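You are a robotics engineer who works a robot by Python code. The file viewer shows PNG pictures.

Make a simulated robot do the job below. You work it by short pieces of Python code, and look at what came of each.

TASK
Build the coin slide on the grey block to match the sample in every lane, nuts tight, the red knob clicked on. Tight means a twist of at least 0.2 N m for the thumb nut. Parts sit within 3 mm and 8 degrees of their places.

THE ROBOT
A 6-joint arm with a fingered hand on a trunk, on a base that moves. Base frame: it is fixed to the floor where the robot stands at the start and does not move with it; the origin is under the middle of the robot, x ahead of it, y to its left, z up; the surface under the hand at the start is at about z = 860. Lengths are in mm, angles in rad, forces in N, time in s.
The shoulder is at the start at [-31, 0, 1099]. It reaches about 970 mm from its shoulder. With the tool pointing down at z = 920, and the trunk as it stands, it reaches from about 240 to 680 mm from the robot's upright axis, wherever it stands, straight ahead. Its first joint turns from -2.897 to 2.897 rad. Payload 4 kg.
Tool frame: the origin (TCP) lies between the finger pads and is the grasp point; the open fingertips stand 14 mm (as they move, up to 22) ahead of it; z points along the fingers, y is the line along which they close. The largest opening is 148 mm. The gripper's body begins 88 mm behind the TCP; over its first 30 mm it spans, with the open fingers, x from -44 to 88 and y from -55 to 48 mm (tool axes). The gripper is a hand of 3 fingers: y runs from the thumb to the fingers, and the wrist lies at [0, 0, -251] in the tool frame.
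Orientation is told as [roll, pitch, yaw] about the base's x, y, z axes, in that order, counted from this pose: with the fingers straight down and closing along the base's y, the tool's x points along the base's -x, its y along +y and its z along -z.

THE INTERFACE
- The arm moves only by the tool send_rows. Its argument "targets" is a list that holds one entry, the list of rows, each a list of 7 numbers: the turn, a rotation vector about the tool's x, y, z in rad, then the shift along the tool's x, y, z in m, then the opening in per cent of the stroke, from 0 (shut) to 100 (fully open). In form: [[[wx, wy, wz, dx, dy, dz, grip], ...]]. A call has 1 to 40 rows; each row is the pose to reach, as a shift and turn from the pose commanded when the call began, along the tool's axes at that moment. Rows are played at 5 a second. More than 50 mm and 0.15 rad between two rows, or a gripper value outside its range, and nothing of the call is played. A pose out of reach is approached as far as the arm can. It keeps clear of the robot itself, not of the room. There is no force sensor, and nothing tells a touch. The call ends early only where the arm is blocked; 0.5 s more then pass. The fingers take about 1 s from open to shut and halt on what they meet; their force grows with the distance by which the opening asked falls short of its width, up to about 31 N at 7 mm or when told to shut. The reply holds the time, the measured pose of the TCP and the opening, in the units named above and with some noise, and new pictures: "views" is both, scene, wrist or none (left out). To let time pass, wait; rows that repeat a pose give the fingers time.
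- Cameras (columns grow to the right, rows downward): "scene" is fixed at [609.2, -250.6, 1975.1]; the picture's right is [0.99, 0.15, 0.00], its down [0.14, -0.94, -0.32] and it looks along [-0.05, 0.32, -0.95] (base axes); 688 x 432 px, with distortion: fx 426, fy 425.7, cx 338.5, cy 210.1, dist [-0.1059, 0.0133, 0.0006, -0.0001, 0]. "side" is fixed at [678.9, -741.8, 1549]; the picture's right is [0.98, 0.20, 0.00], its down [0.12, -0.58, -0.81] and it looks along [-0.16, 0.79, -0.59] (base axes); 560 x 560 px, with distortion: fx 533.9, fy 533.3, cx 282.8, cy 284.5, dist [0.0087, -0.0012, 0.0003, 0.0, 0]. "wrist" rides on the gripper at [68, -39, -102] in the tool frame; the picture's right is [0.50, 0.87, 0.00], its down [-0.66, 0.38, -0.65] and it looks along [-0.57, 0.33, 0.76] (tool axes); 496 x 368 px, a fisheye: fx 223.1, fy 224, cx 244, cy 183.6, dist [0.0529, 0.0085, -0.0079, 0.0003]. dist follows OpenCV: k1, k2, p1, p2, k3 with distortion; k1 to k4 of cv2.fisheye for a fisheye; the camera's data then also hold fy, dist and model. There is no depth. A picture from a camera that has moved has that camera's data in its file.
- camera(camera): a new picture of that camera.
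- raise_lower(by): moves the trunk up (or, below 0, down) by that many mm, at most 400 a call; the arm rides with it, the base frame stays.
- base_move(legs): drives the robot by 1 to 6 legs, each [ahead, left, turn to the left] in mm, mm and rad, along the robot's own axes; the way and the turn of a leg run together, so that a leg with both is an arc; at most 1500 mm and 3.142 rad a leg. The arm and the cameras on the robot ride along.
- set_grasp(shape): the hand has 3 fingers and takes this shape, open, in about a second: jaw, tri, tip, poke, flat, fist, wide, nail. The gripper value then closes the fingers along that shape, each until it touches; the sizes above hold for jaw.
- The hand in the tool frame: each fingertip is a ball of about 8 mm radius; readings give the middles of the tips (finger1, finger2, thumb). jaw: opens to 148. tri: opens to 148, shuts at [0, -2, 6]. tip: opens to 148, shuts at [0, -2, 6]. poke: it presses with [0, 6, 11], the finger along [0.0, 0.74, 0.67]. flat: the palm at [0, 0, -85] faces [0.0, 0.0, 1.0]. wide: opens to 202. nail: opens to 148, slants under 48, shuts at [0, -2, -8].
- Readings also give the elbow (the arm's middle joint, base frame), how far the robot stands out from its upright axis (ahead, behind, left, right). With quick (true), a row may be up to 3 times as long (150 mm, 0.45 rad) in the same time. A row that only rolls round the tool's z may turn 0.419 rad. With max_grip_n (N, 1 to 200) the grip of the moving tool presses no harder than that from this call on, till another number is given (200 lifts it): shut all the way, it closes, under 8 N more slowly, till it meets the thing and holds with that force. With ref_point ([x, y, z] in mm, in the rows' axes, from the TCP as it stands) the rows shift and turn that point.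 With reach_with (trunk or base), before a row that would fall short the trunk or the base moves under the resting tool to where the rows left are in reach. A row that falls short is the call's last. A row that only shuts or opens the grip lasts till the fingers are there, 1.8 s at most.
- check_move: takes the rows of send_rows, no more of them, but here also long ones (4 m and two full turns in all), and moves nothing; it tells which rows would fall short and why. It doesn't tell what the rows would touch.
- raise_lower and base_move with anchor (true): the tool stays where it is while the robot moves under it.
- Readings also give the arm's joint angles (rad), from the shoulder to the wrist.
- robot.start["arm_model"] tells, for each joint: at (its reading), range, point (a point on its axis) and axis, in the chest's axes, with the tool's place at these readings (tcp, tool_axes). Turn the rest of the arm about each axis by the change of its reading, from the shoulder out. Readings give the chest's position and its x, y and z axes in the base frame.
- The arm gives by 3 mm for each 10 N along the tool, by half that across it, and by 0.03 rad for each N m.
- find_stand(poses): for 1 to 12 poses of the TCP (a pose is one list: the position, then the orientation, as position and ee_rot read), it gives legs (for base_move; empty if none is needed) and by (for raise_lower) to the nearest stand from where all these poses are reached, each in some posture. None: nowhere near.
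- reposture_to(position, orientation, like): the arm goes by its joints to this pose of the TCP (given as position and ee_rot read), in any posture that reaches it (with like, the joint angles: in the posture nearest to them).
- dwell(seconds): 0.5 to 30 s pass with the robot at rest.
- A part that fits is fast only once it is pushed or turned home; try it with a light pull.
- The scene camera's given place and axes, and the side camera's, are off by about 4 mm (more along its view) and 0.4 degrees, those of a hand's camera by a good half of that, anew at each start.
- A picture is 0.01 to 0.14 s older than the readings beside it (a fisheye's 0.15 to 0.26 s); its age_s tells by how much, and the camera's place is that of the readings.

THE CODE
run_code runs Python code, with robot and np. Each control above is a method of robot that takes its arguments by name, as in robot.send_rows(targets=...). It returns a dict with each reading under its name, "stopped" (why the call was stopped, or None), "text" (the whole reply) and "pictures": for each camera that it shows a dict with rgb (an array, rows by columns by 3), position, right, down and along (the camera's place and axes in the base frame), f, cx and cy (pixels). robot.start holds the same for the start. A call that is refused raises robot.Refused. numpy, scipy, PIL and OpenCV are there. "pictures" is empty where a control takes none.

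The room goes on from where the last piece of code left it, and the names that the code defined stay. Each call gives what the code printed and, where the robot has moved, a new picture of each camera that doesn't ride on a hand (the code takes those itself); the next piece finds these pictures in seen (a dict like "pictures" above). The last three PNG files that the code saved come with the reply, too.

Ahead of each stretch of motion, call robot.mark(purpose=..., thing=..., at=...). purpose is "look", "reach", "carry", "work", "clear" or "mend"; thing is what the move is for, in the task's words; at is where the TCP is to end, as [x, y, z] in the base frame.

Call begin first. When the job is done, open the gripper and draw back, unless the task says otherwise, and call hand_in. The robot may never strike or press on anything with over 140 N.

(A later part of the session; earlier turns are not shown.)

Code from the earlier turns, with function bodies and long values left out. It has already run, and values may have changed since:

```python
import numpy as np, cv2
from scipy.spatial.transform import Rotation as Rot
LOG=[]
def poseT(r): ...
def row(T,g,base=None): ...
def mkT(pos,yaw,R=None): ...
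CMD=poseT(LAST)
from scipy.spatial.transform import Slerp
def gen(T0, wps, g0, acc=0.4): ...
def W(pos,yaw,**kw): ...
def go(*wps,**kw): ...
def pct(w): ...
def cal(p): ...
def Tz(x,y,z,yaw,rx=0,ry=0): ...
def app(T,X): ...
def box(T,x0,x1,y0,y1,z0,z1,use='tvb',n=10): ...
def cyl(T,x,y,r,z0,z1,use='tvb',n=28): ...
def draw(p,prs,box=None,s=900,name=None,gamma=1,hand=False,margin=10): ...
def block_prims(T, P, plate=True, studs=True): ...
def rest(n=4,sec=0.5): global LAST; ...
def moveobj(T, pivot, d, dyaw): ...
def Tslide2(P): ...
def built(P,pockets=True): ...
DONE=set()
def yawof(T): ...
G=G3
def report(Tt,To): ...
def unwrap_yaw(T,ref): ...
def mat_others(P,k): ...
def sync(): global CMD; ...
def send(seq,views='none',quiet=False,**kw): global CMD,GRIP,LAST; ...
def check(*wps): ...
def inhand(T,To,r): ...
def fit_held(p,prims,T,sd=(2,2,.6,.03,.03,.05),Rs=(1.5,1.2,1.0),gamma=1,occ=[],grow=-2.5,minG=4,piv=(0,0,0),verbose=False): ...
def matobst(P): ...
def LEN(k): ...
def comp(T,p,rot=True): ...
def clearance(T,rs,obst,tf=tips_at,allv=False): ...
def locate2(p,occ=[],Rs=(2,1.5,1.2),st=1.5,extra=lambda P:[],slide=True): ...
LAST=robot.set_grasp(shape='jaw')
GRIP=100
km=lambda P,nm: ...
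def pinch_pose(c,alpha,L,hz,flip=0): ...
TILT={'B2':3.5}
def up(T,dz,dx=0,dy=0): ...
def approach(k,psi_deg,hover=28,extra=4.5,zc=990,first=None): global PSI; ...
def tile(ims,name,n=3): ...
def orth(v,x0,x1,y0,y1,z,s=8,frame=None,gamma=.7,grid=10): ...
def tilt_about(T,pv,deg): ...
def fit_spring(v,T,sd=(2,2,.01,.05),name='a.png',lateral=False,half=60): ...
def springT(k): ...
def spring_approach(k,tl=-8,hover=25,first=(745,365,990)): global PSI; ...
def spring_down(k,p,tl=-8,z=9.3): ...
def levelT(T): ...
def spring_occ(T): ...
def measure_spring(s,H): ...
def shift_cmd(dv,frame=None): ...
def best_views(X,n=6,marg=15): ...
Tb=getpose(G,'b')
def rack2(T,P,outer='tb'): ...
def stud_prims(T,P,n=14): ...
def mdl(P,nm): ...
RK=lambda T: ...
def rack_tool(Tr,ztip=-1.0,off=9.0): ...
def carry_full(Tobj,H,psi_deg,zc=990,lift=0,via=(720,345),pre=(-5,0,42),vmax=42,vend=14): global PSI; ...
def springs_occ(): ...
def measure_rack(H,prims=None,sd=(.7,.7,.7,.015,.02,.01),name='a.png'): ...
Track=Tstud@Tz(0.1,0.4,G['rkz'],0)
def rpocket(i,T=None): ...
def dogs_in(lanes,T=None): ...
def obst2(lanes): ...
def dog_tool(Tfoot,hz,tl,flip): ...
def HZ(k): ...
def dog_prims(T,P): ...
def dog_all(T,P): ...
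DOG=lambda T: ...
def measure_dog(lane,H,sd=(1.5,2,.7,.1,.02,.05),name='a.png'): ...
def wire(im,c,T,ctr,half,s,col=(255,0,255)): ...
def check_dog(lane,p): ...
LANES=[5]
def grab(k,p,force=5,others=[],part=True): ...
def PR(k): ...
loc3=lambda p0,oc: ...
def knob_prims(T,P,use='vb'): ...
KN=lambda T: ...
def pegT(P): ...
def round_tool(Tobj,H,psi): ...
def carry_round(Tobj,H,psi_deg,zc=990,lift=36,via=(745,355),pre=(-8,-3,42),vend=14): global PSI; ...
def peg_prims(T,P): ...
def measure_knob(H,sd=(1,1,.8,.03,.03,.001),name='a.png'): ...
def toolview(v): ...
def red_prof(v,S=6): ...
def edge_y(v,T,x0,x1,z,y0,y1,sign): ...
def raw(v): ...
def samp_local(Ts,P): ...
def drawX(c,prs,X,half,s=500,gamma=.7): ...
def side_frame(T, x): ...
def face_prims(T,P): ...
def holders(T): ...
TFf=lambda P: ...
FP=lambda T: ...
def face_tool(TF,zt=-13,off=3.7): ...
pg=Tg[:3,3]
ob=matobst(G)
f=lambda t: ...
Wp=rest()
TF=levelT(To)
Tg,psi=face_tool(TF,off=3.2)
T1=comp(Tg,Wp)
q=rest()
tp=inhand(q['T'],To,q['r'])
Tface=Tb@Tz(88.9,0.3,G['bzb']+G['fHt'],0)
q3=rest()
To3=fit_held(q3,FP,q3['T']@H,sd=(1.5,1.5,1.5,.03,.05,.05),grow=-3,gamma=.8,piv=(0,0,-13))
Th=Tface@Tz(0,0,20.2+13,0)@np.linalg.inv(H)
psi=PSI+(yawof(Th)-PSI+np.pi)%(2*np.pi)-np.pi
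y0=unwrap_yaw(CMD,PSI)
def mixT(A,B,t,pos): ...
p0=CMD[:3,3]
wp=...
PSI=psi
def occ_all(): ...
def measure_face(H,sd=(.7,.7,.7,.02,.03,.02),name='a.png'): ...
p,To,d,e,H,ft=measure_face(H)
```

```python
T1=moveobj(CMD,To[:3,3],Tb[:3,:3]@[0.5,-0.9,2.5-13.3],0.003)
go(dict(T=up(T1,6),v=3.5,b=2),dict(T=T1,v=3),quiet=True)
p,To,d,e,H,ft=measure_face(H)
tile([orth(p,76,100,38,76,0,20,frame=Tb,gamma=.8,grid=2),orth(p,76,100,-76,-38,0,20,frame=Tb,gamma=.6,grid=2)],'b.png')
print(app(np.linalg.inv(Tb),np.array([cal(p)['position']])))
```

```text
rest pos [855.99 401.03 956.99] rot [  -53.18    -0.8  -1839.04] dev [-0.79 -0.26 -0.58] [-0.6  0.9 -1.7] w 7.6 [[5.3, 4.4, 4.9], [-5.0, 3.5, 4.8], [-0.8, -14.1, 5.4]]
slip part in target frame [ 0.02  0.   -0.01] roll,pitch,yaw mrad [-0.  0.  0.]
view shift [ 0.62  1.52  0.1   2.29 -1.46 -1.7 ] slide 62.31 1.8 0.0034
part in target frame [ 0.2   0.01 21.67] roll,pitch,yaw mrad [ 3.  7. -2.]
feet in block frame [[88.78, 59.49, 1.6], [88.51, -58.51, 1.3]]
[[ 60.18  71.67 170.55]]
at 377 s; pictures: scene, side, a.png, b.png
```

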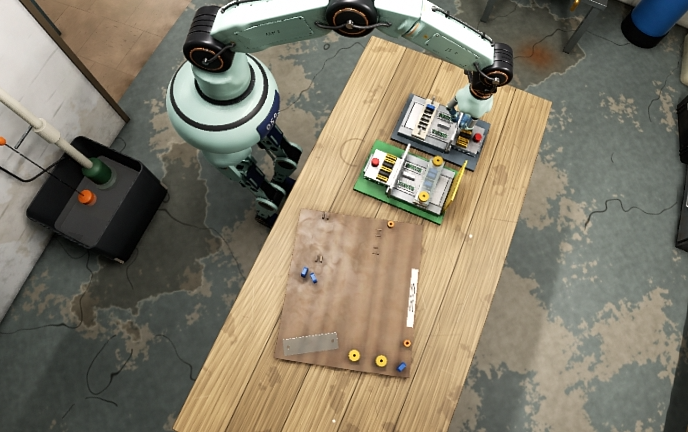

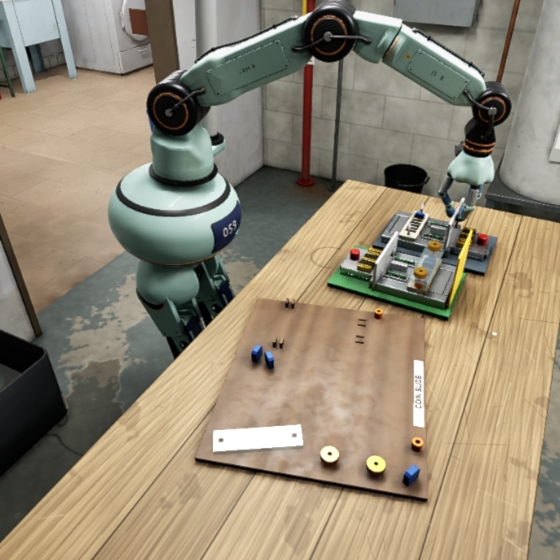

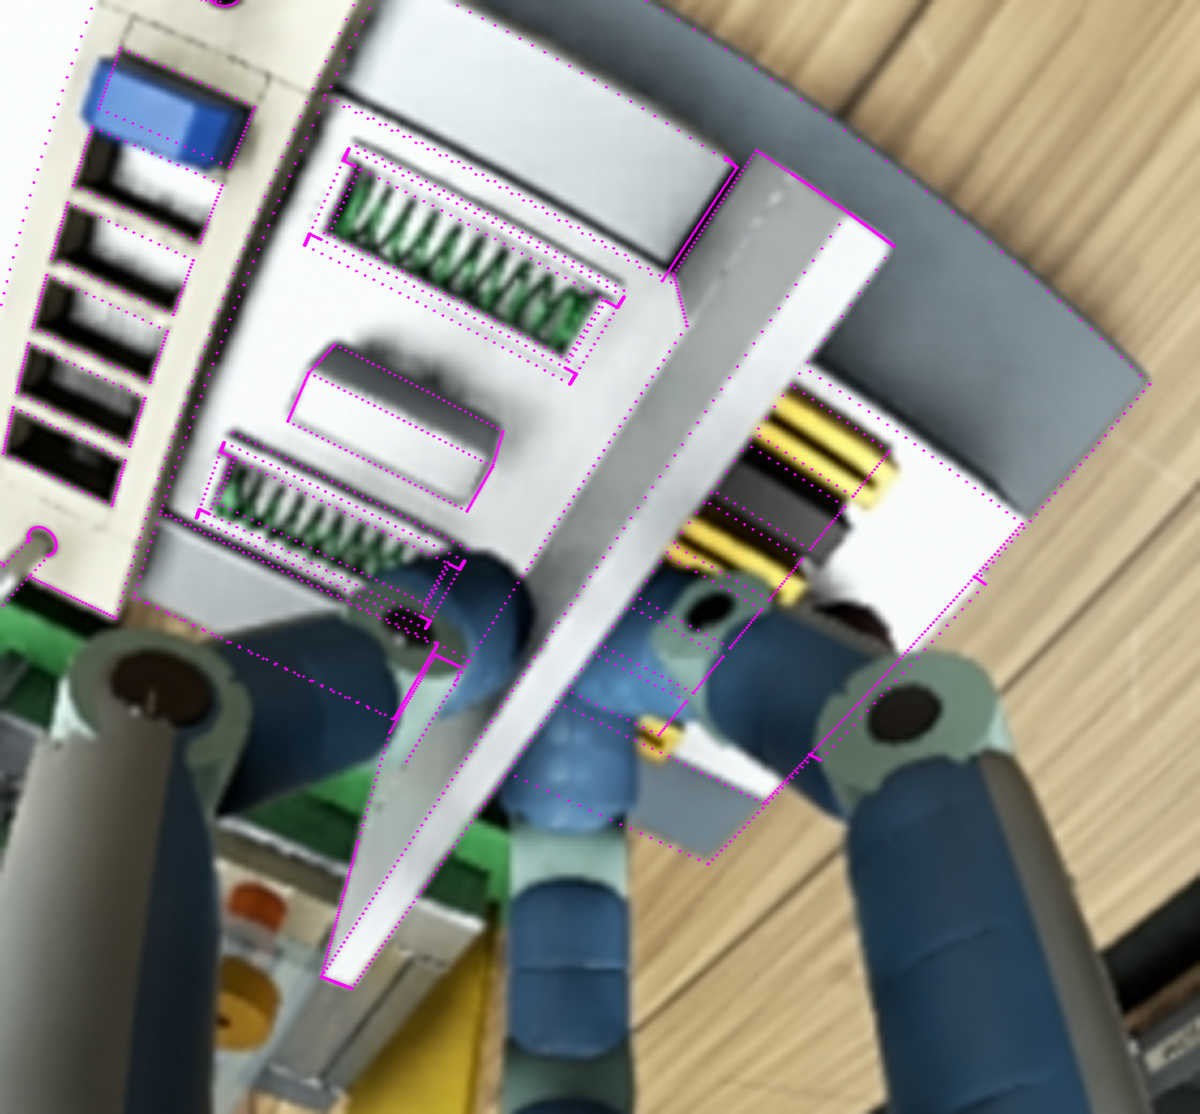

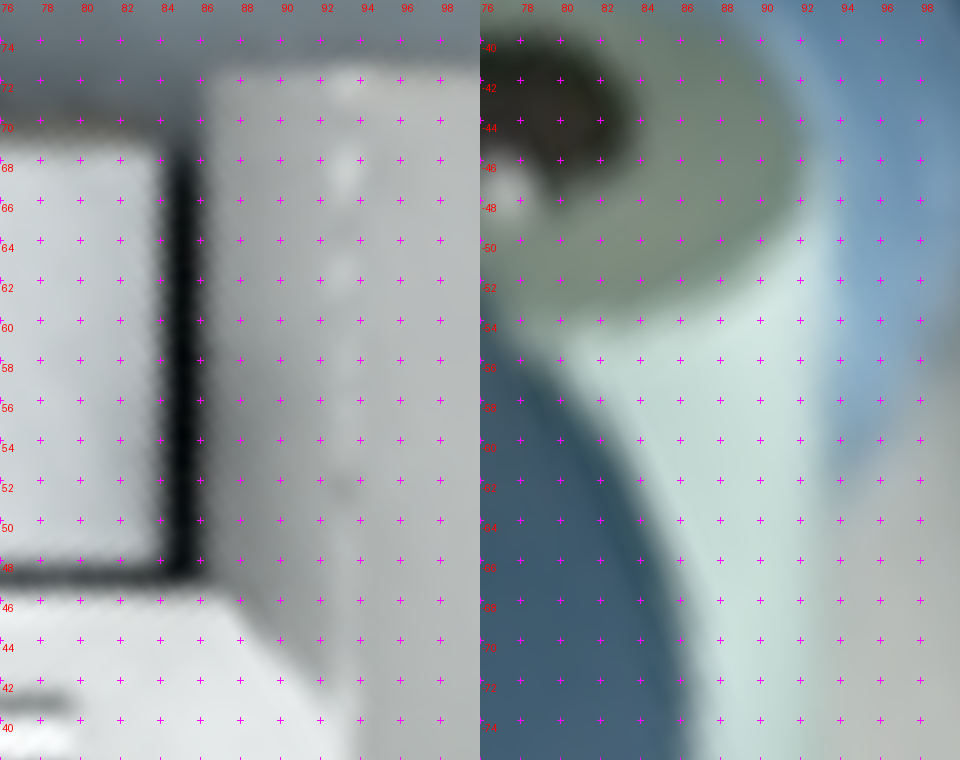

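```python
T1=moveobj(CMD,To[:3,3],Tb[:3,:3]@[-1.1,1.1,0],0.002)
send([(T1,GRIP)]*2,quiet=True)
p,To,d,e,H,ft=measure_face(H)
tile([orth(p,76,100,38,76,0,20,frame=Tb,gamma=.8,grid=2)],'b.png')
```

```text
rest pos [856.77 402.8  956.66] rot [  -53.31    -1.07 -1838.88] dev [ 0.75  0.14 -0.91] [-0.8  1.1 -3.5] w 7.6 [[5.3, 4.4, 4.9], [-5.0, 3.5, 4.8], [-0.8, -14.1, 5.4]]
slip part in target frame [-0.   -0.   -0.04] roll,pitch,yaw mrad [-1. -3. -1.]
view shift [-0.44  1.86 -0.14  1.52 -0.7   0.33] slide 62.24 1.84 0.0052
part in target frame [-0.64  1.97 21.06] roll,pitch,yaw mrad [ 1.  4. -1.]
feet in block frame [[88.04, 61.31, 0.88], [87.94, -56.69, 0.8]]
at 378 s; pictures: scene, side, a.png, b.png
```

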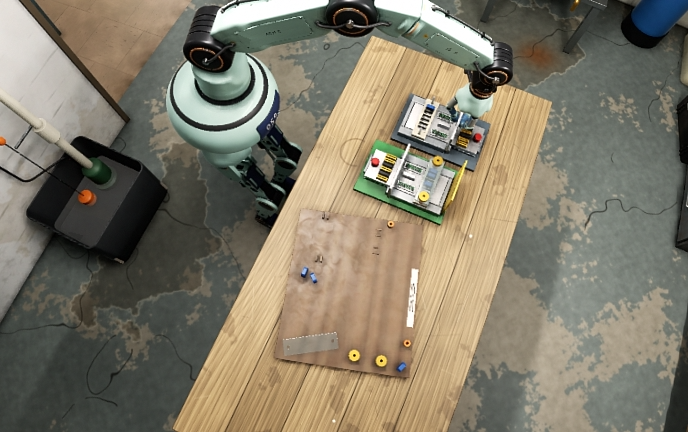

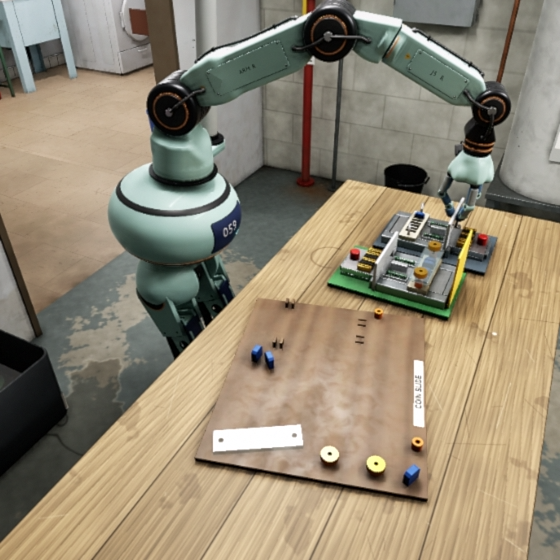

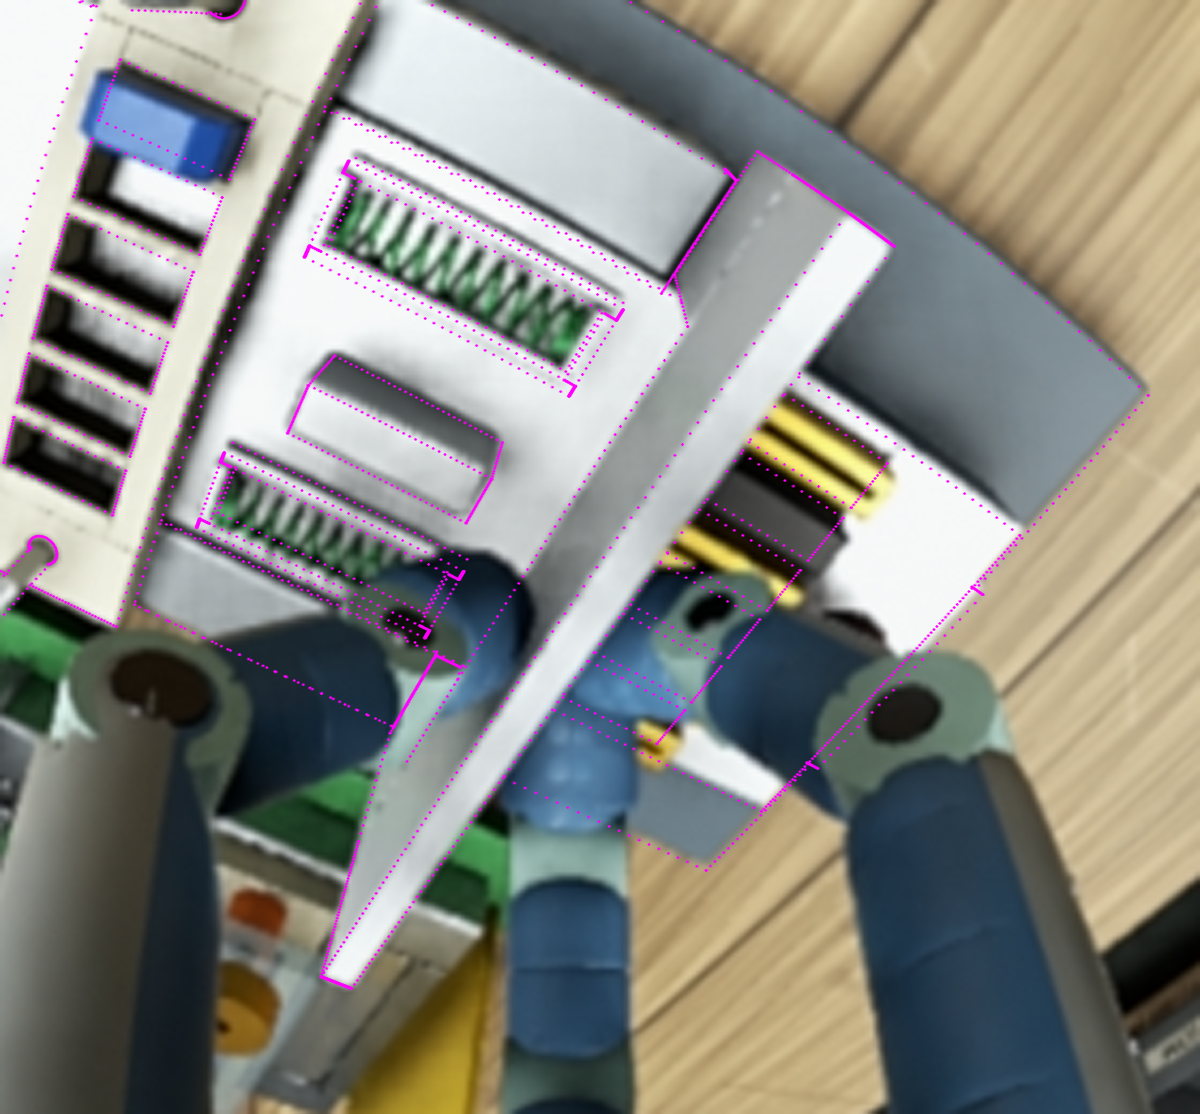

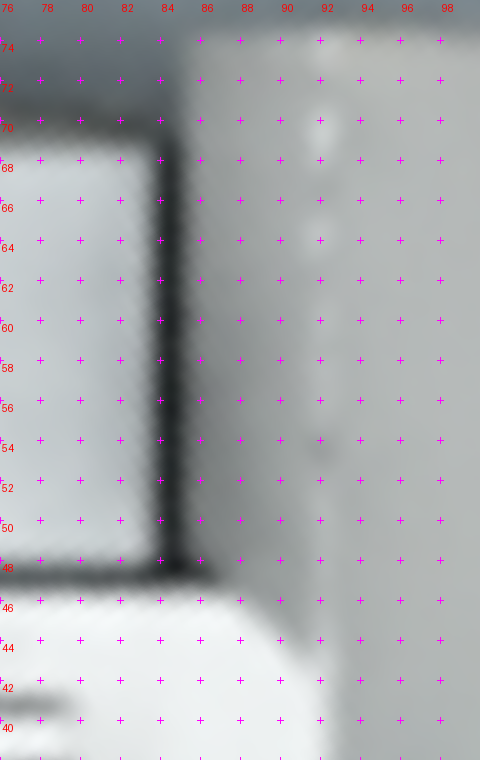

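```python
T1=shift_cmd([-0.35,-0.2,-0.8]); go(dict(T=T1,v=1,b=.2),dict(T=up(T1,-7),v=2),quiet=True)
p,To,d,e,H,ft=measure_face(H,sd=(.7,.7,1.5,.03,.03,.02))
```

```text
rest pos [855.97 402.49 948.77] rot [  -53.51    -1.87 -1838.96] dev [ 0.34 -0.07 -0.99] [-1.5  1.5 -3.6] w 7.6 [[5.3, 4.4, 4.9], [-5.0, 3.5, 4.8], [-0.8, -14.1, 5.4]]
slip part in target frame [ 0.03 -0.   -0.17] roll,pitch,yaw mrad [-3. -2. -1.]
view shift [-0.2   1.87  0.29  1.75 -2.54 -0.16] slide 62.19 1.81 0.0038
part in target frame [-1.08  1.53 13.44] roll,pitch,yaw mrad [-2.  1. -3.]
feet in block frame [[87.92, 60.68, -6.9], [87.61, -57.32, -6.66]]
at 380 s; pictures: scene, side, a.png
```

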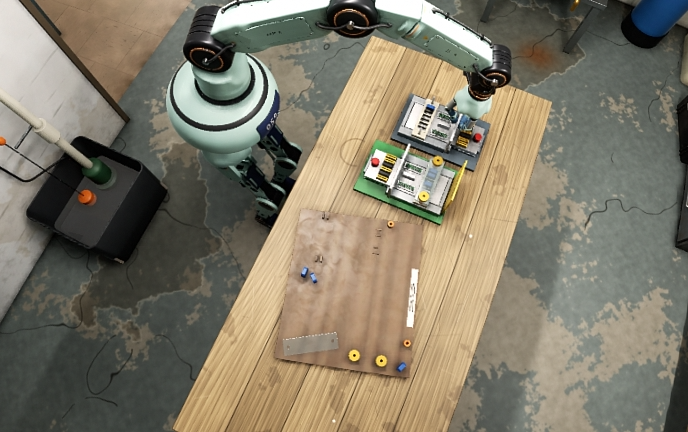

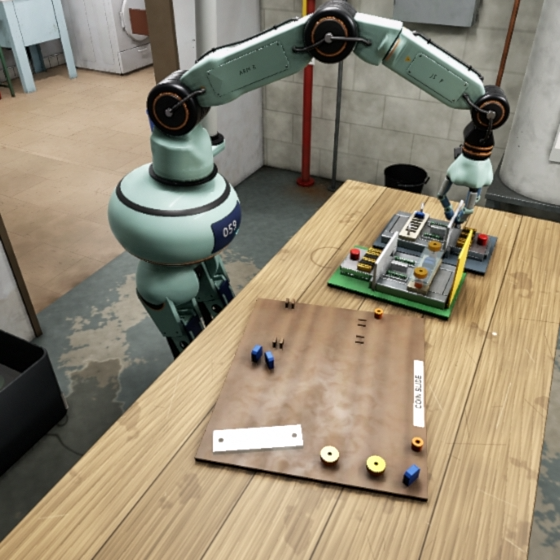

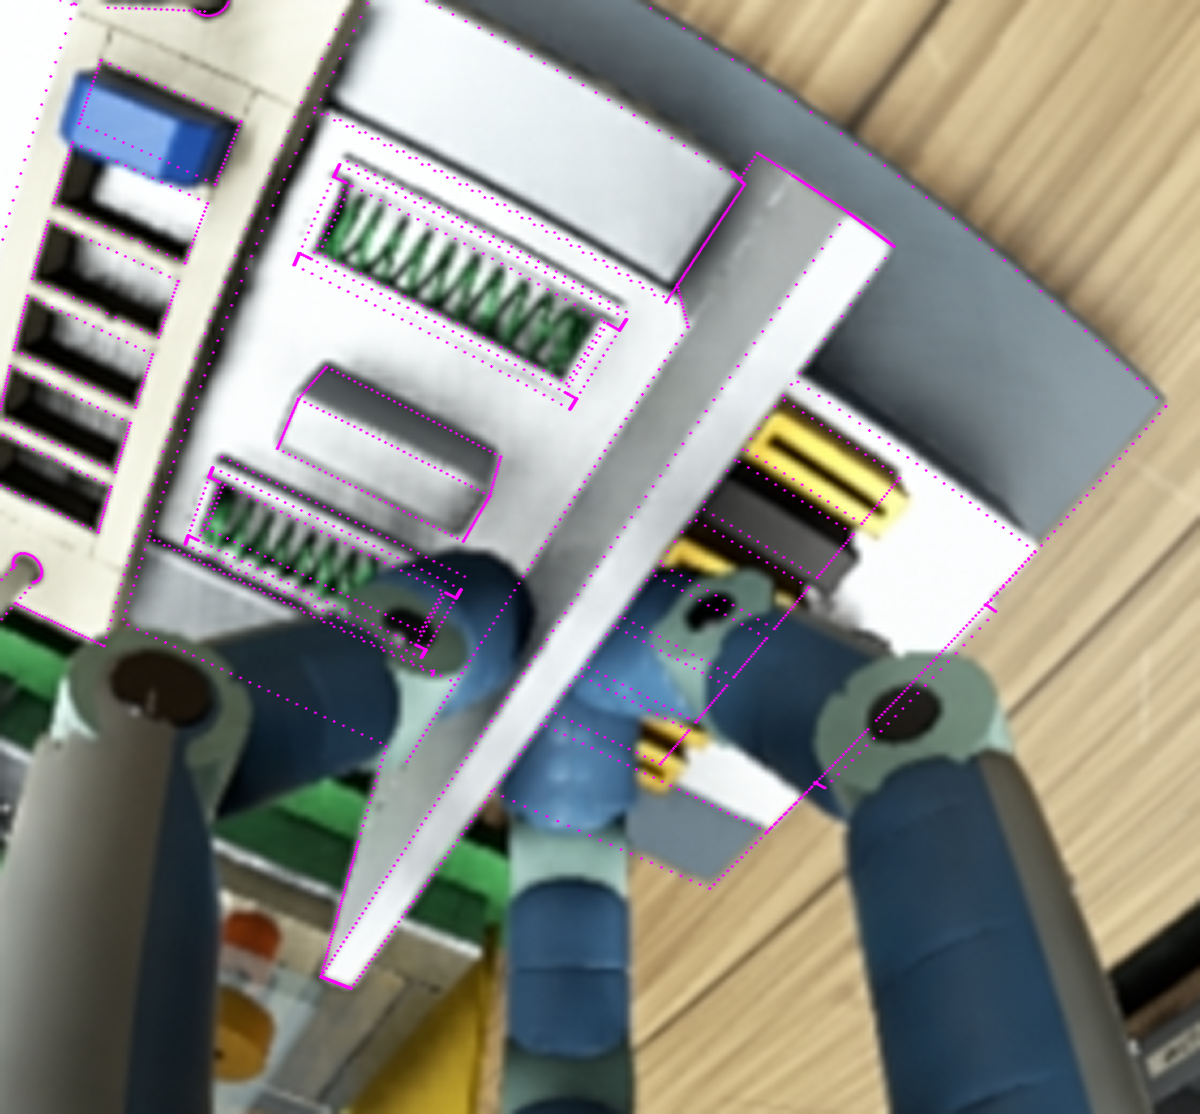

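```python
go(dict(T=up(CMD,-10),v=3.5,b=1),dict(T=up(CMD,-16),v=2),quiet=True)
p,To,d,e,H,ft=measure_face(H,sd=(.7,.7,1.5,.03,.03,.02))
```

```text
rest pos [856.38 402.32 936.76] rot [  -52.66    -1.67 -1839.94] dev [ 0.75 -0.24  2.99] [-1.6  0.7 -4.6] w 7.6 [[5.7, 2.4, 4.7], [-5.0, 3.5, 4.8], [-0.8, -14.1, 5.4]]
slip part in target frame [0.04 0.03 0.61] roll,pitch,yaw mrad [-2. -1.  2.]
view shift [-0.35  1.77 -0.59  3.05 -1.54 -0.2 ] slide 62.27 1.69 0.0051
part in target frame [-0.72  1.37  1.16] roll,pitch,yaw mrad [-3.  0. -1.]
feet in block frame [[88.23, 60.5, -19.21], [88.07, -57.5, -18.91]]
at 382 s; pictures: scene, side, a.png
```

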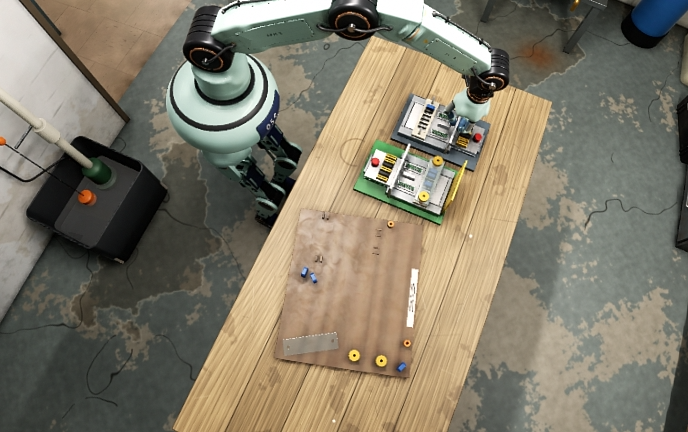

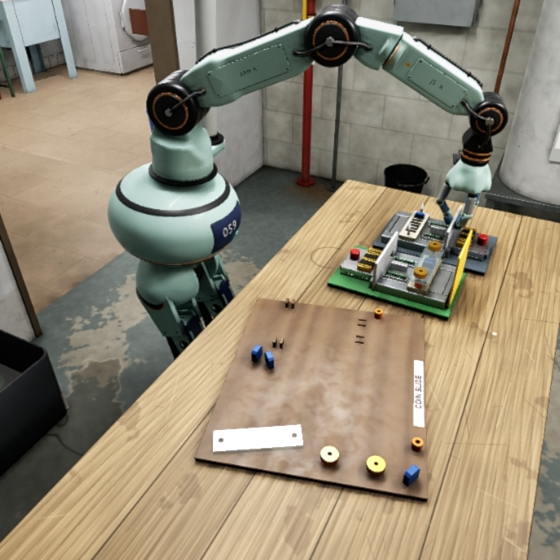

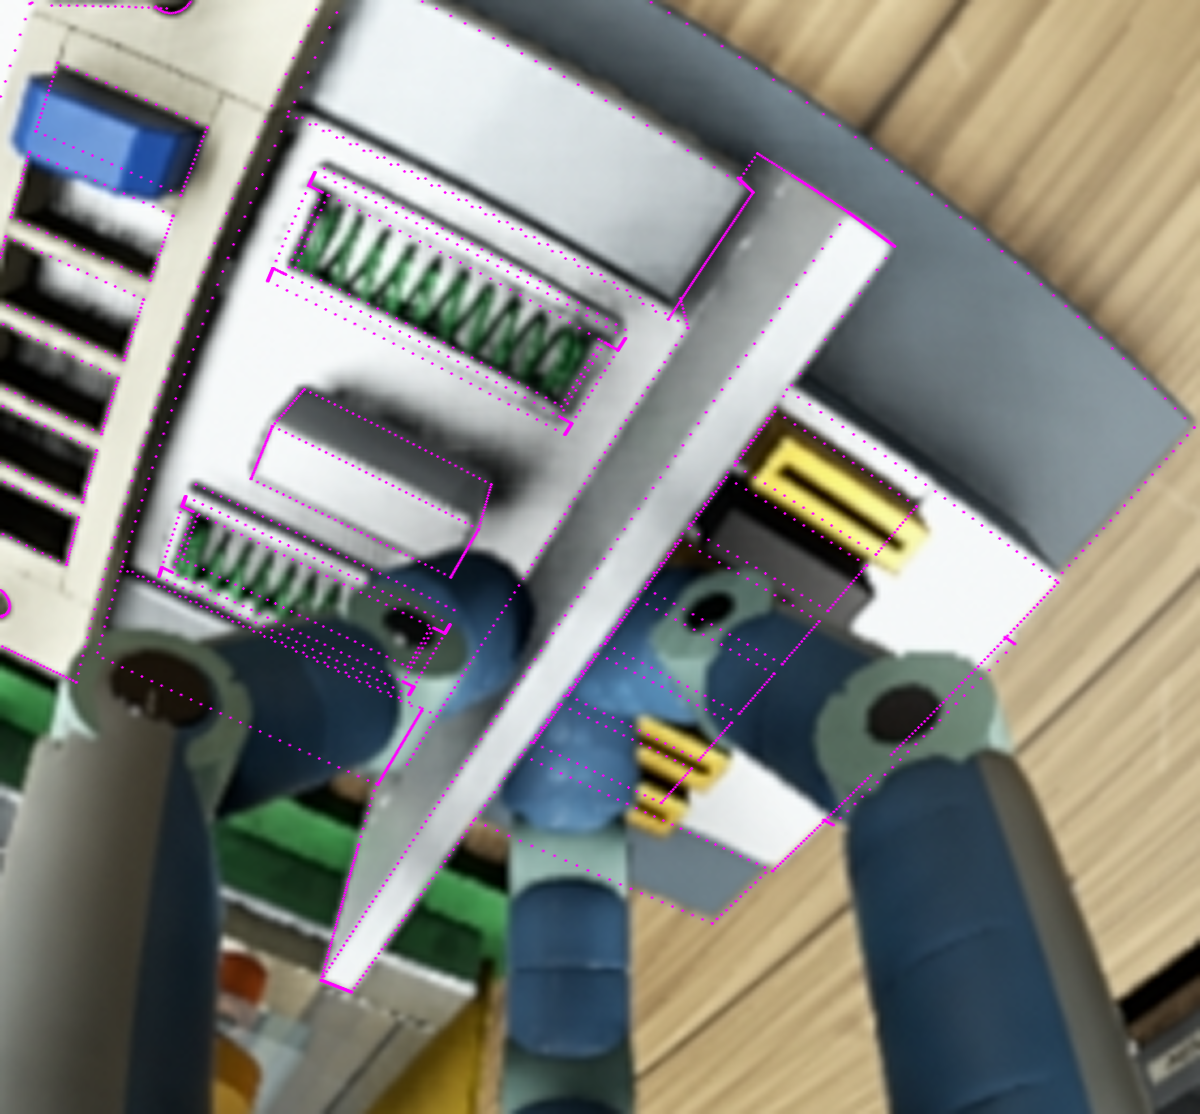

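```python
robot.mark(purpose='clear',thing='face plate',at=up(CMD,50)[:3,3].tolist())
T1=up(CMD,3); send([(T1,GRIP),(T1,pct(27))],quiet=True)
y0=unwrap_yaw(CMD,PSI); go(dict(T=up(T1,24),v=10,b=6),W(T1[:3,3]+[-8,0,50],y0,v=20),quiet=True)
Tface=Tb@Tz(88.5,0.4,50.4,0)
p0=rest(); p,u=locate2(p0,[q for q in FP(Tface) if q['k']=='box']+occ_all(),extra=lambda P:RK(Track))
To=fit_held(p,FP,Tface,sd=(1,1,1.5,.01,.03,.01),grow=0,gamma=.8,piv=(0,0,-55),occ=[dict(q,use='') for q in block_prims(Tb,G,plate=False) if q['k']=='box']); report(Tface,To)
draw(cal(p),FP(To),(110,10,390,270),900,'a.png')
hold=holders(Tz(G['Fx'],G['Fy'],G['Fz'],0))
for k in('D1','D2'):
    for f in range(-3,2):
        Tg,psi,rc=pinch_pose([G[k+'x'],G[k+'y']],G[k+'a'],LEN(k),G[k+'z']+16,f)
        if not -300<np.degrees(psi)<36: continue
        for tl in(-6,):
            T_=tilt_about(Tg,np.array([G[k+'x'],G[k+'y'],G[k+'z']+16]),tl); ob=matobst(G); ob.pop(k); ob['hold']=hold
            print(k,np.degrees(psi).round(1),tl,clearance(T_,[rc+3.5,rc,rc-9],ob,allv=True)[:2])
```

```text
rest pos [847.32 404.   986.94] rot [    1.02     3.36 -1838.75] dev [-0.31  1.44  0.18] [ 3.  -1.9 -3.4] w 25.2 [[18.6, 11.5, 5.7], [-18.7, 10.6, 5.8], [0.0, -22.5, 6.1]]
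view shift [ 0.34  1.71  0.97  1.67 -3.56 -1.9 ] slide 62.22 1.5 0.0032
part in target frame [-0.41  1.3   0.95] roll,pitch,yaw mrad [ -8. -12.  -5.]
D1 -223.7 -6 [(8.1, 'hold', 'T', 3, 26.6), (14.1, 'D2', 'T', 2, 14.1)]
D1 -43.7 -6 [(-11.4, 'D2', 'F2', 0, 14.1), (10.9, 'hold', 'F1', 1, 26.6)]
D2 -179.1 -6 [(-2.6, 'D1', 'T', 1, 26.6), (14.4, 'hold', 'T', 4, 26.6)]
D2 0.9 -6 [(-8.4, 'D1', 'F1', 2, 26.6), (18.5, 'hold', 'F1', 0, 26.6)]
at 386 s; pictures: scene, side, a.png
```

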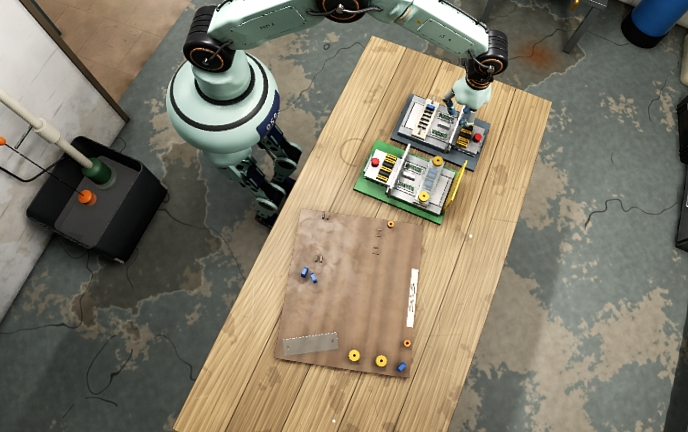

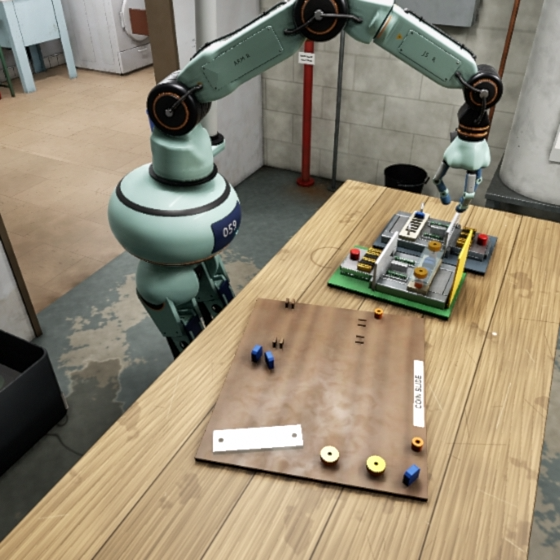

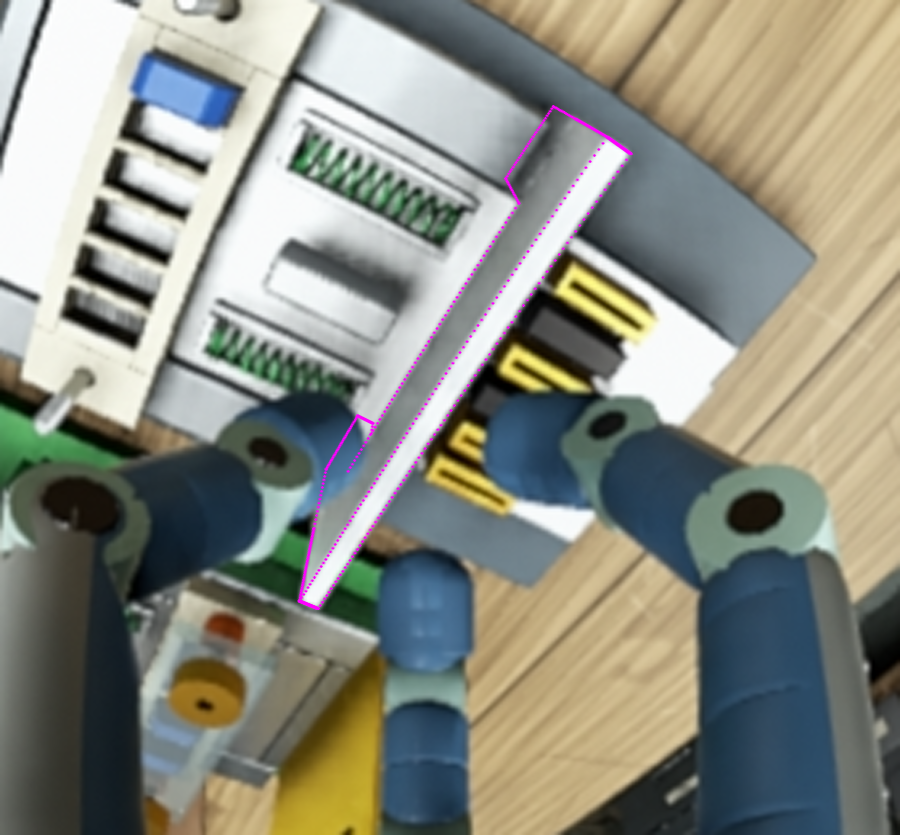

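```python
def HZ(k): return 16.5
k='D1'; lane=0; TILT.update(D1=-7,D2=-7)
Wp=approach(k,-223.7,extra=4.2,first=(735,345,995))
```

```text
D1 psi -223.7 clear [(14.4, 'D2', 'T', 1, 16.6), (198.5, 'O2', 'T', 18, 27.3), (248.7, 'D4', 'palm', 3, 16.6)]
rest pos [480.62 -61.55 921.71] rot [  62.61 -103.96 2371.61] dev [-1.35  0.05  0.34] [-2.2 -0.4 -4.1] w 37.1 [[24.1, 13.3, 5.9], [-23.8, 13.3, 6.3], [-0.3, -27.8, 5.7]]
part in target frame [-1.75  0.58 -0.04] roll,pitch,yaw mrad [ 0. -0. -6.]
at 390 s; pictures: scene, side, a.png
```

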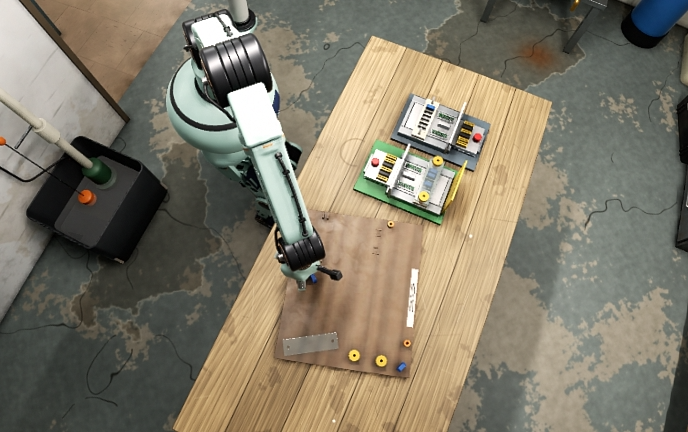

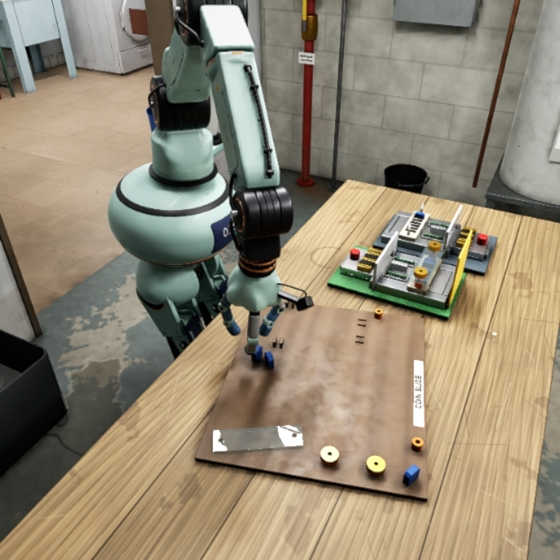

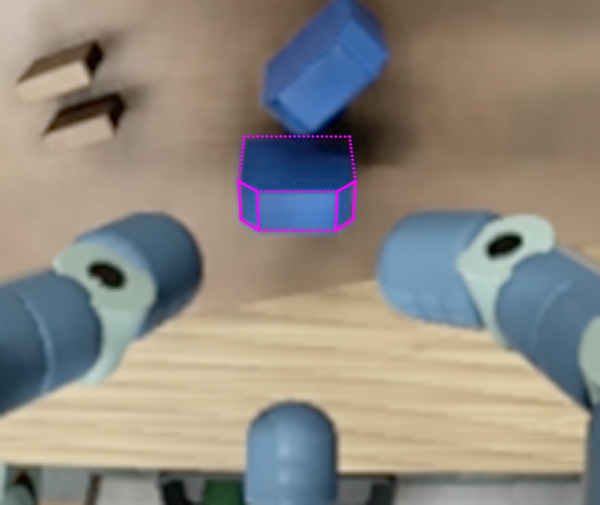

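```python
CAMT=np.array([68,-39,-102.,1])
def camside(H): return H if (np.linalg.inv(H)@CAMT)[1]>0 else H@Tz(0,0,0,np.pi)
def carry_path(Th,psi,pts,lift=36,vend=14,pre=(-4,0,38),vmax=42):
    # pts: [(x,y,z,turn fraction,blend)]; the lean is blended along the way
    global PSI
    y0=unwrap_yaw(CMD,PSI); Rz=lambda a:Rot.from_euler('z',a).as_matrix()
    A=Rz(-y0)@CMD[:3,:3]; B=Rz(-psi)@Th[:3,:3]; sl=Slerp([0,1],Rot.from_matrix([A,B]))
    wp=([dict(T=up(CMD,10),v=5,b=4),dict(T=up(CMD,lift),v=14,b=10)] if lift else [])
    for j,(x,y,z,t,b) in enumerate(pts):
        T=np.eye(4); T[:3,:3]=Rz(y0+(psi-y0)*t)@sl(t).as_matrix(); T[:3,3]=[x,y,z]; wp.append(dict(T=T,b=b,v=min(28,vmax) if j==0 else vmax,w=.142))
    wp+=[dict(T=up(Th,pre[2],pre[0],pre[1]),b=20,v=vmax,w=.142),dict(T=Th,v=vend)]
    check(*wp); go(*wp,quiet=True); PSI=psi
def near_yaw(T,psi_deg): a=np.radians(psi_deg); return a+(yawof(T)-a+np.pi)%(2*np.pi)-np.pi
H=camside(grab(k,Wp,others=mat_others(G,k)))@Tz(0,-1.5,0,0)
def ppocket(lane,Trk=None): return rpocket(lane,Trk)@Tz(0,0,0,np.pi)
ROLL=0.16
Th=ppocket(lane)@Tz(0,1,15,0,ROLL,0)@np.linalg.inv(H); psi=near_yaw(Th,44)
robot.mark(purpose='carry',thing='blue dog',at=(ppocket(lane)@Tz(0,0,-6,0)@np.linalg.inv(H))[:3,3].tolist())
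p0=CMD[:3,3]; carry_path(Th,psi,[(p0[0]+10,p0[1]+15,985,.12,25),(600,150,1000,.5,80),(715,335,1000,.86,60)],pre=(-4,-2,42)); DONE.add(k)
def occ_all(): return springs_occ()+[dict(q,use='') for q in dogs_in(LANES)+FP(Tface) if q['k']=='box']+[dict(q,use='') for q in KN(pegT(G))[:1]]
def measure_dog(lane,H,sd=(1.5,2,.7,.1,.02,.05),name='a.png'):
    p=rest(); env=dogs_in(LANES)
    oc=[dict(q,use='') for q in DOG(p['T']@H)+env if q['k']=='box']+[cyl(Tb,0,s*56,3.2,0,44,'') for s in(1,-1)]
    p,u=locate2(p,oc[:2]+occ_all(),extra=lambda P:RK(Track),slide=True)
    Trk=fit_held(p,RK,Track,sd=(1,1,.7,.002,.002,.004),occ=oc,grow=0); print('rack',end=' '); report(Track,Trk)
    To=fit_held(p,DOG,p['T']@H,sd=sd,gamma=.6,piv=(0,0,17),grow=-4,occ=env+oc[-2:]+RK(Trk)[:0],minG=3)
    print(' slip:',end=' '); report(p['T']@H,To); D=np.linalg.inv(ppocket(lane,Trk))@To; d=D[:3,3]; e=Rot.from_matrix(D[:3,:3]).as_euler('xyz'); print('dog in pocket (y to camera)',d,e.round(3)); inhand(p['T'],To,p['r'])
    draw(cal(p),DOG(To)+RK(Trk),(175,80,315,230),900,name,gamma=.6)
    return p,To,d,e,Trk
p,To,d,e,Trk=measure_dog(lane,H)
```

```text
rest pos [482.54 -62.35 893.76] rot [  61.77 -104.16 2371.98] dev [0.17 0.79 0.73] [-3.6 -1.2 -1.4] w 37.1 [[24.1, 13.3, 5.9], [-23.8, 13.3, 6.3], [-0.3, -27.8, 5.7]]
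grasp error [-1.02  0.19 -0.26]
t 393.6 pos [481.7, -61.3, 893.2] dev [0.16 1.69 0.37] w 23.7 tips [[14.6, 12.7, 5.8], [-12.9, 7.6, 3.9], [0.0, -21.6, 6.5]]
tips in part frame F1,F2,T [[-18.3, 5.6, 17.5], [-0.3, 26.6, 21.9], [18.7, 1.4, 16.2]]
Traceback (most recent call last):
  File "code190", line 19, in <module>
    p0=CMD[:3,3]; carry_path(Th,psi,[(p0[0]+10,p0[1]+15,985,.12,25),(600,150,1000,.5,80),(715,335,1000,.86,60)],pre=(-4,-2,42)); DONE.add(k)
                  ~~~~~~~~~~^^^^^^^^^^^^^^^^^^^^^^^^^^^^^^^^^^^^^^^^^^^^^^^^^^^^^^^^^^^^^^^^^^^^^^^^^^^^^^^^^^^^^^^^^^^^^^^^^^^
  File "code190", line 12, in carry_path
    check(*wp); go(*wp,quiet=True); PSI=psi
    ~~~~~^^^^^
  File "code54", line 30, in check
    if not t.startswith('every row is in reach'): raise RuntimeError(t)
                                                  ^^^^^^^^^^^^^^^^^^^^^
RuntimeError: would fall short: row 27, 28, 29, 30, 31, 32, 33, 34, 35, 36, 37, 38, 39, 40 (row 27: joint 6 at its end (1 is at the shoulder); short by 8.0 mm and 1.92 rad; another posture of the arm reaches the last pose; with reach_with the robot looks for a place from which the rows are in reach)
at 394 s; pictures: scene, side
```

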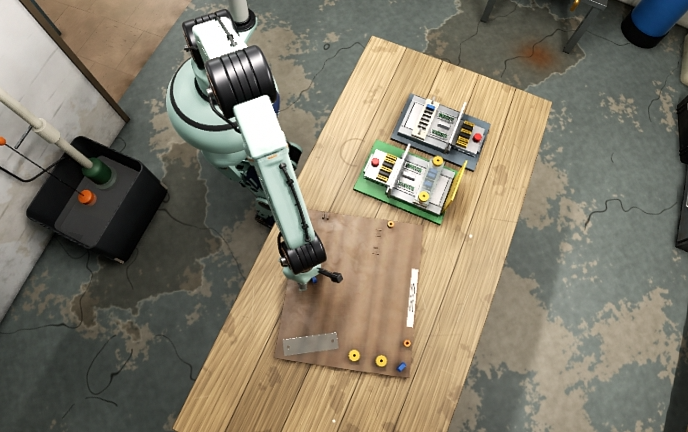

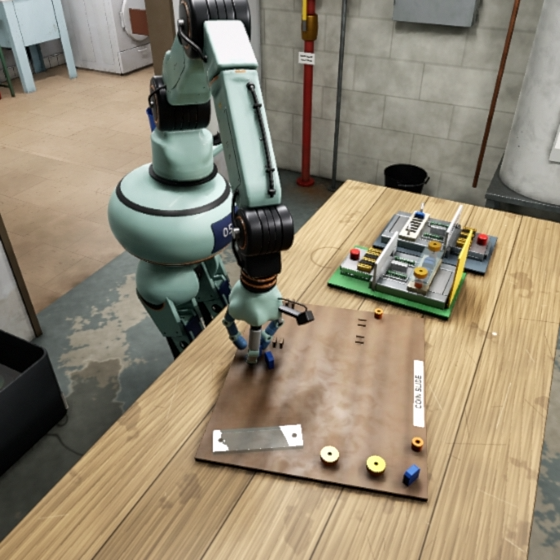

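```python
def rows_of(seq):
    out=[]; prev=np.zeros(3)
    for T,g in seq:
        r=list(row(T,g)); v=np.array(r[:3]); n=np.linalg.norm(v)
        if n>1e-6:
            v2=v-2*np.pi*v/n
            if np.linalg.norm(v2-prev)<np.linalg.norm(v-prev): v=v2
        prev=v; out.append([float(a) for a in v]+r[3:])
    return out
def check(*wps):
    seq=gen(CMD,list(wps),GRIP); idx=np.unique(np.linspace(0,len(seq)-1,min(40,len(seq))).astype(int))
    t=robot.check_move(targets=[rows_of([seq[i] for i in idx])])['text'].split('\n')[0]
    if not t.startswith('every row is in reach'): raise RuntimeError(t)
    return seq
def send(seq,views='none',quiet=False,**kw):
    global CMD,LAST,GRIP
    for i in range(0,len(seq),40):
        part=seq[i:i+40]
        r=robot.send_rows(targets=[rows_of(part)],views=views,**kw)
        LAST=r; LOG.append({k:v for k,v in r.items() if k!='pictures'}); GRIP=part[-1][1]
        if r['stopped'] or 'out of reach' in r['text']:
            print('STOPPED',r['text']); sync(); raise RuntimeError('move ended short')
        CMD=part[-1][0].copy()
    if not quiet:
        M=poseT(r); print('t',r['clock'],'pos',r['position'],'dev',M[:3,3]-CMD[:3,3],'w',r['gripper_width'],'tips',r['fingertips'])
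    return r
q2=rest(); To=fit_held(q2,DOG,q2['T']@H,sd=(1.5,2,.6,.06,.02,.1),gamma=.6,grow=-4,minG=3,piv=(0,0,17)); report(q2['T']@H,To); inhand(q2['T'],To,q2['r'])
draw(cal(q2),DOG(To),(190,100,300,200),700,'a.png',gamma=.6)
```

```text
rest pos [481.53 -61.29 892.95] rot [  62.06 -103.66 2371.43] dev [-0.02  1.7   0.13] [-4.1 -1.4 -1.9] w 23.6 [[14.6, 12.7, 5.8], [-10.6, 5.8, 2.5], [0.0, -21.6, 6.5]]
part in target frame [ 0.12 -1.34  0.4 ] roll,pitch,yaw mrad [ -35.   -4. -135.]
tips in part frame F1,F2,T [[18.4, 1.3, 16.8], [2.5, -19.1, 21.6], [-18.9, 0.5, 15.7]]
at 394 s; pictures: scene, side, a.png
```

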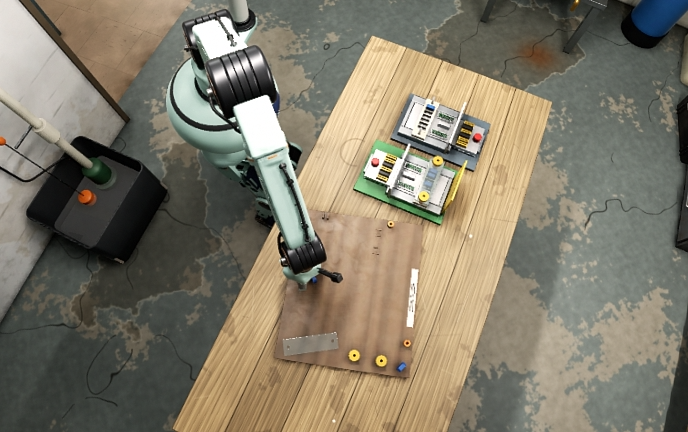

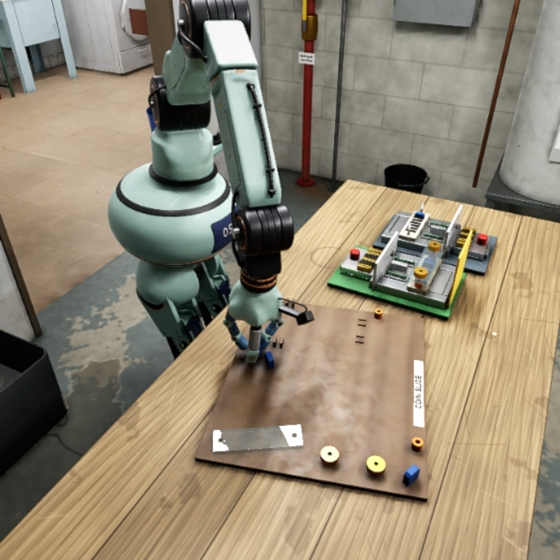

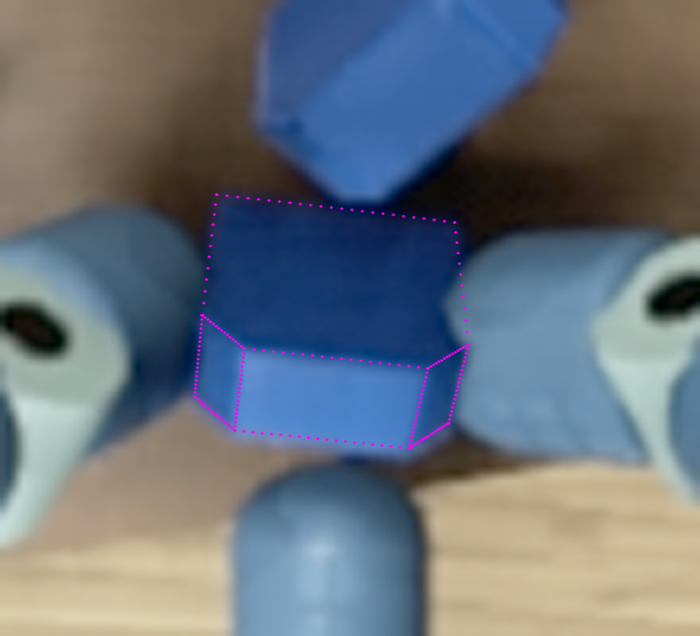

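```python
H=np.linalg.inv(q2['T'])@To@Tz(0,0.5,0,0.04)
Th=ppocket(lane)@Tz(0,1,15,0,ROLL,0)@np.linalg.inv(H); psi=near_yaw(Th,44)
p0=CMD[:3,3]; carry_path(Th,psi,[(p0[0]+10,p0[1]+15,985,.12,25),(600,150,1000,.5,80),(715,335,1000,.86,60)],pre=(-4,-2,42)); DONE.add(k)
def occ_all(): return springs_occ()+[dict(q,use='') for q in dogs_in(LANES)+FP(Tface) if q['k']=='box']+[dict(q,use='') for q in KN(pegT(G))[:1]]
def measure_dog(lane,H,sd=(1.5,2,.7,.1,.02,.05),name='a.png'):
    p=rest(); env=dogs_in(LANES)
    oc=[dict(q,use='') for q in DOG(p['T']@H)+env if q['k']=='box']+[cyl(Tb,0,s*56,3.2,0,44,'') for s in(1,-1)]
    p,u=locate2(p,oc[:2]+occ_all(),extra=lambda P:RK(Track),slide=True)
    Trk=fit_held(p,RK,Track,sd=(1,1,.7,.002,.002,.004),occ=oc,grow=0); print('rack',end=' '); report(Track,Trk)
    To=fit_held(p,DOG,p['T']@H,sd=sd,gamma=.6,piv=(0,0,17),grow=-4,occ=env+oc[-2:],minG=3)
    print(' slip:',end=' '); report(p['T']@H,To); D=np.linalg.inv(ppocket(lane,Trk))@To; d=D[:3,3]; e=Rot.from_matrix(D[:3,:3]).as_euler('xyz'); print('dog in pocket (y to camera)',d,e.round(3)); inhand(p['T'],To,p['r'])
    draw(cal(p),DOG(To)+RK(Trk),(175,80,315,230),900,name,gamma=.6)
    return p,To,d,e,Trk
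p,To,d,e,Trk=measure_dog(lane,H)
```

```text
rest pos [758.83 402.8  943.58] rot [-22.39  71.79 868.68] dev [ 0.95 -0.18  1.43] [-0.3 -1.8 -4.6] w 23.7 [[16.1, 10.8, 5.9], [-10.6, 5.8, 2.5], [0.0, -21.6, 6.5]]
view shift [-0.05  0.49  0.06 -1.04 -0.74  0.1 ] slide 62.6 0.15 0.0039
rack part in target frame [ 0.63 -1.82  0.2 ] roll,pitch,yaw mrad [ 1. -0. -2.]
 slip: part in target frame [-0.03  0.91  0.16] roll,pitch,yaw mrad [28.  2. 32.]
dog in pocket (y to camera) [-0.25 -0.48 16.63] [ 0.19 -0.    0.03]
tips in part frame F1,F2,T [[17.3, 1.2, 16.4], [1.0, -20.0, 22.1], [-18.9, 0.9, 15.4]]
at 404 s; pictures: scene, side, a.png
```

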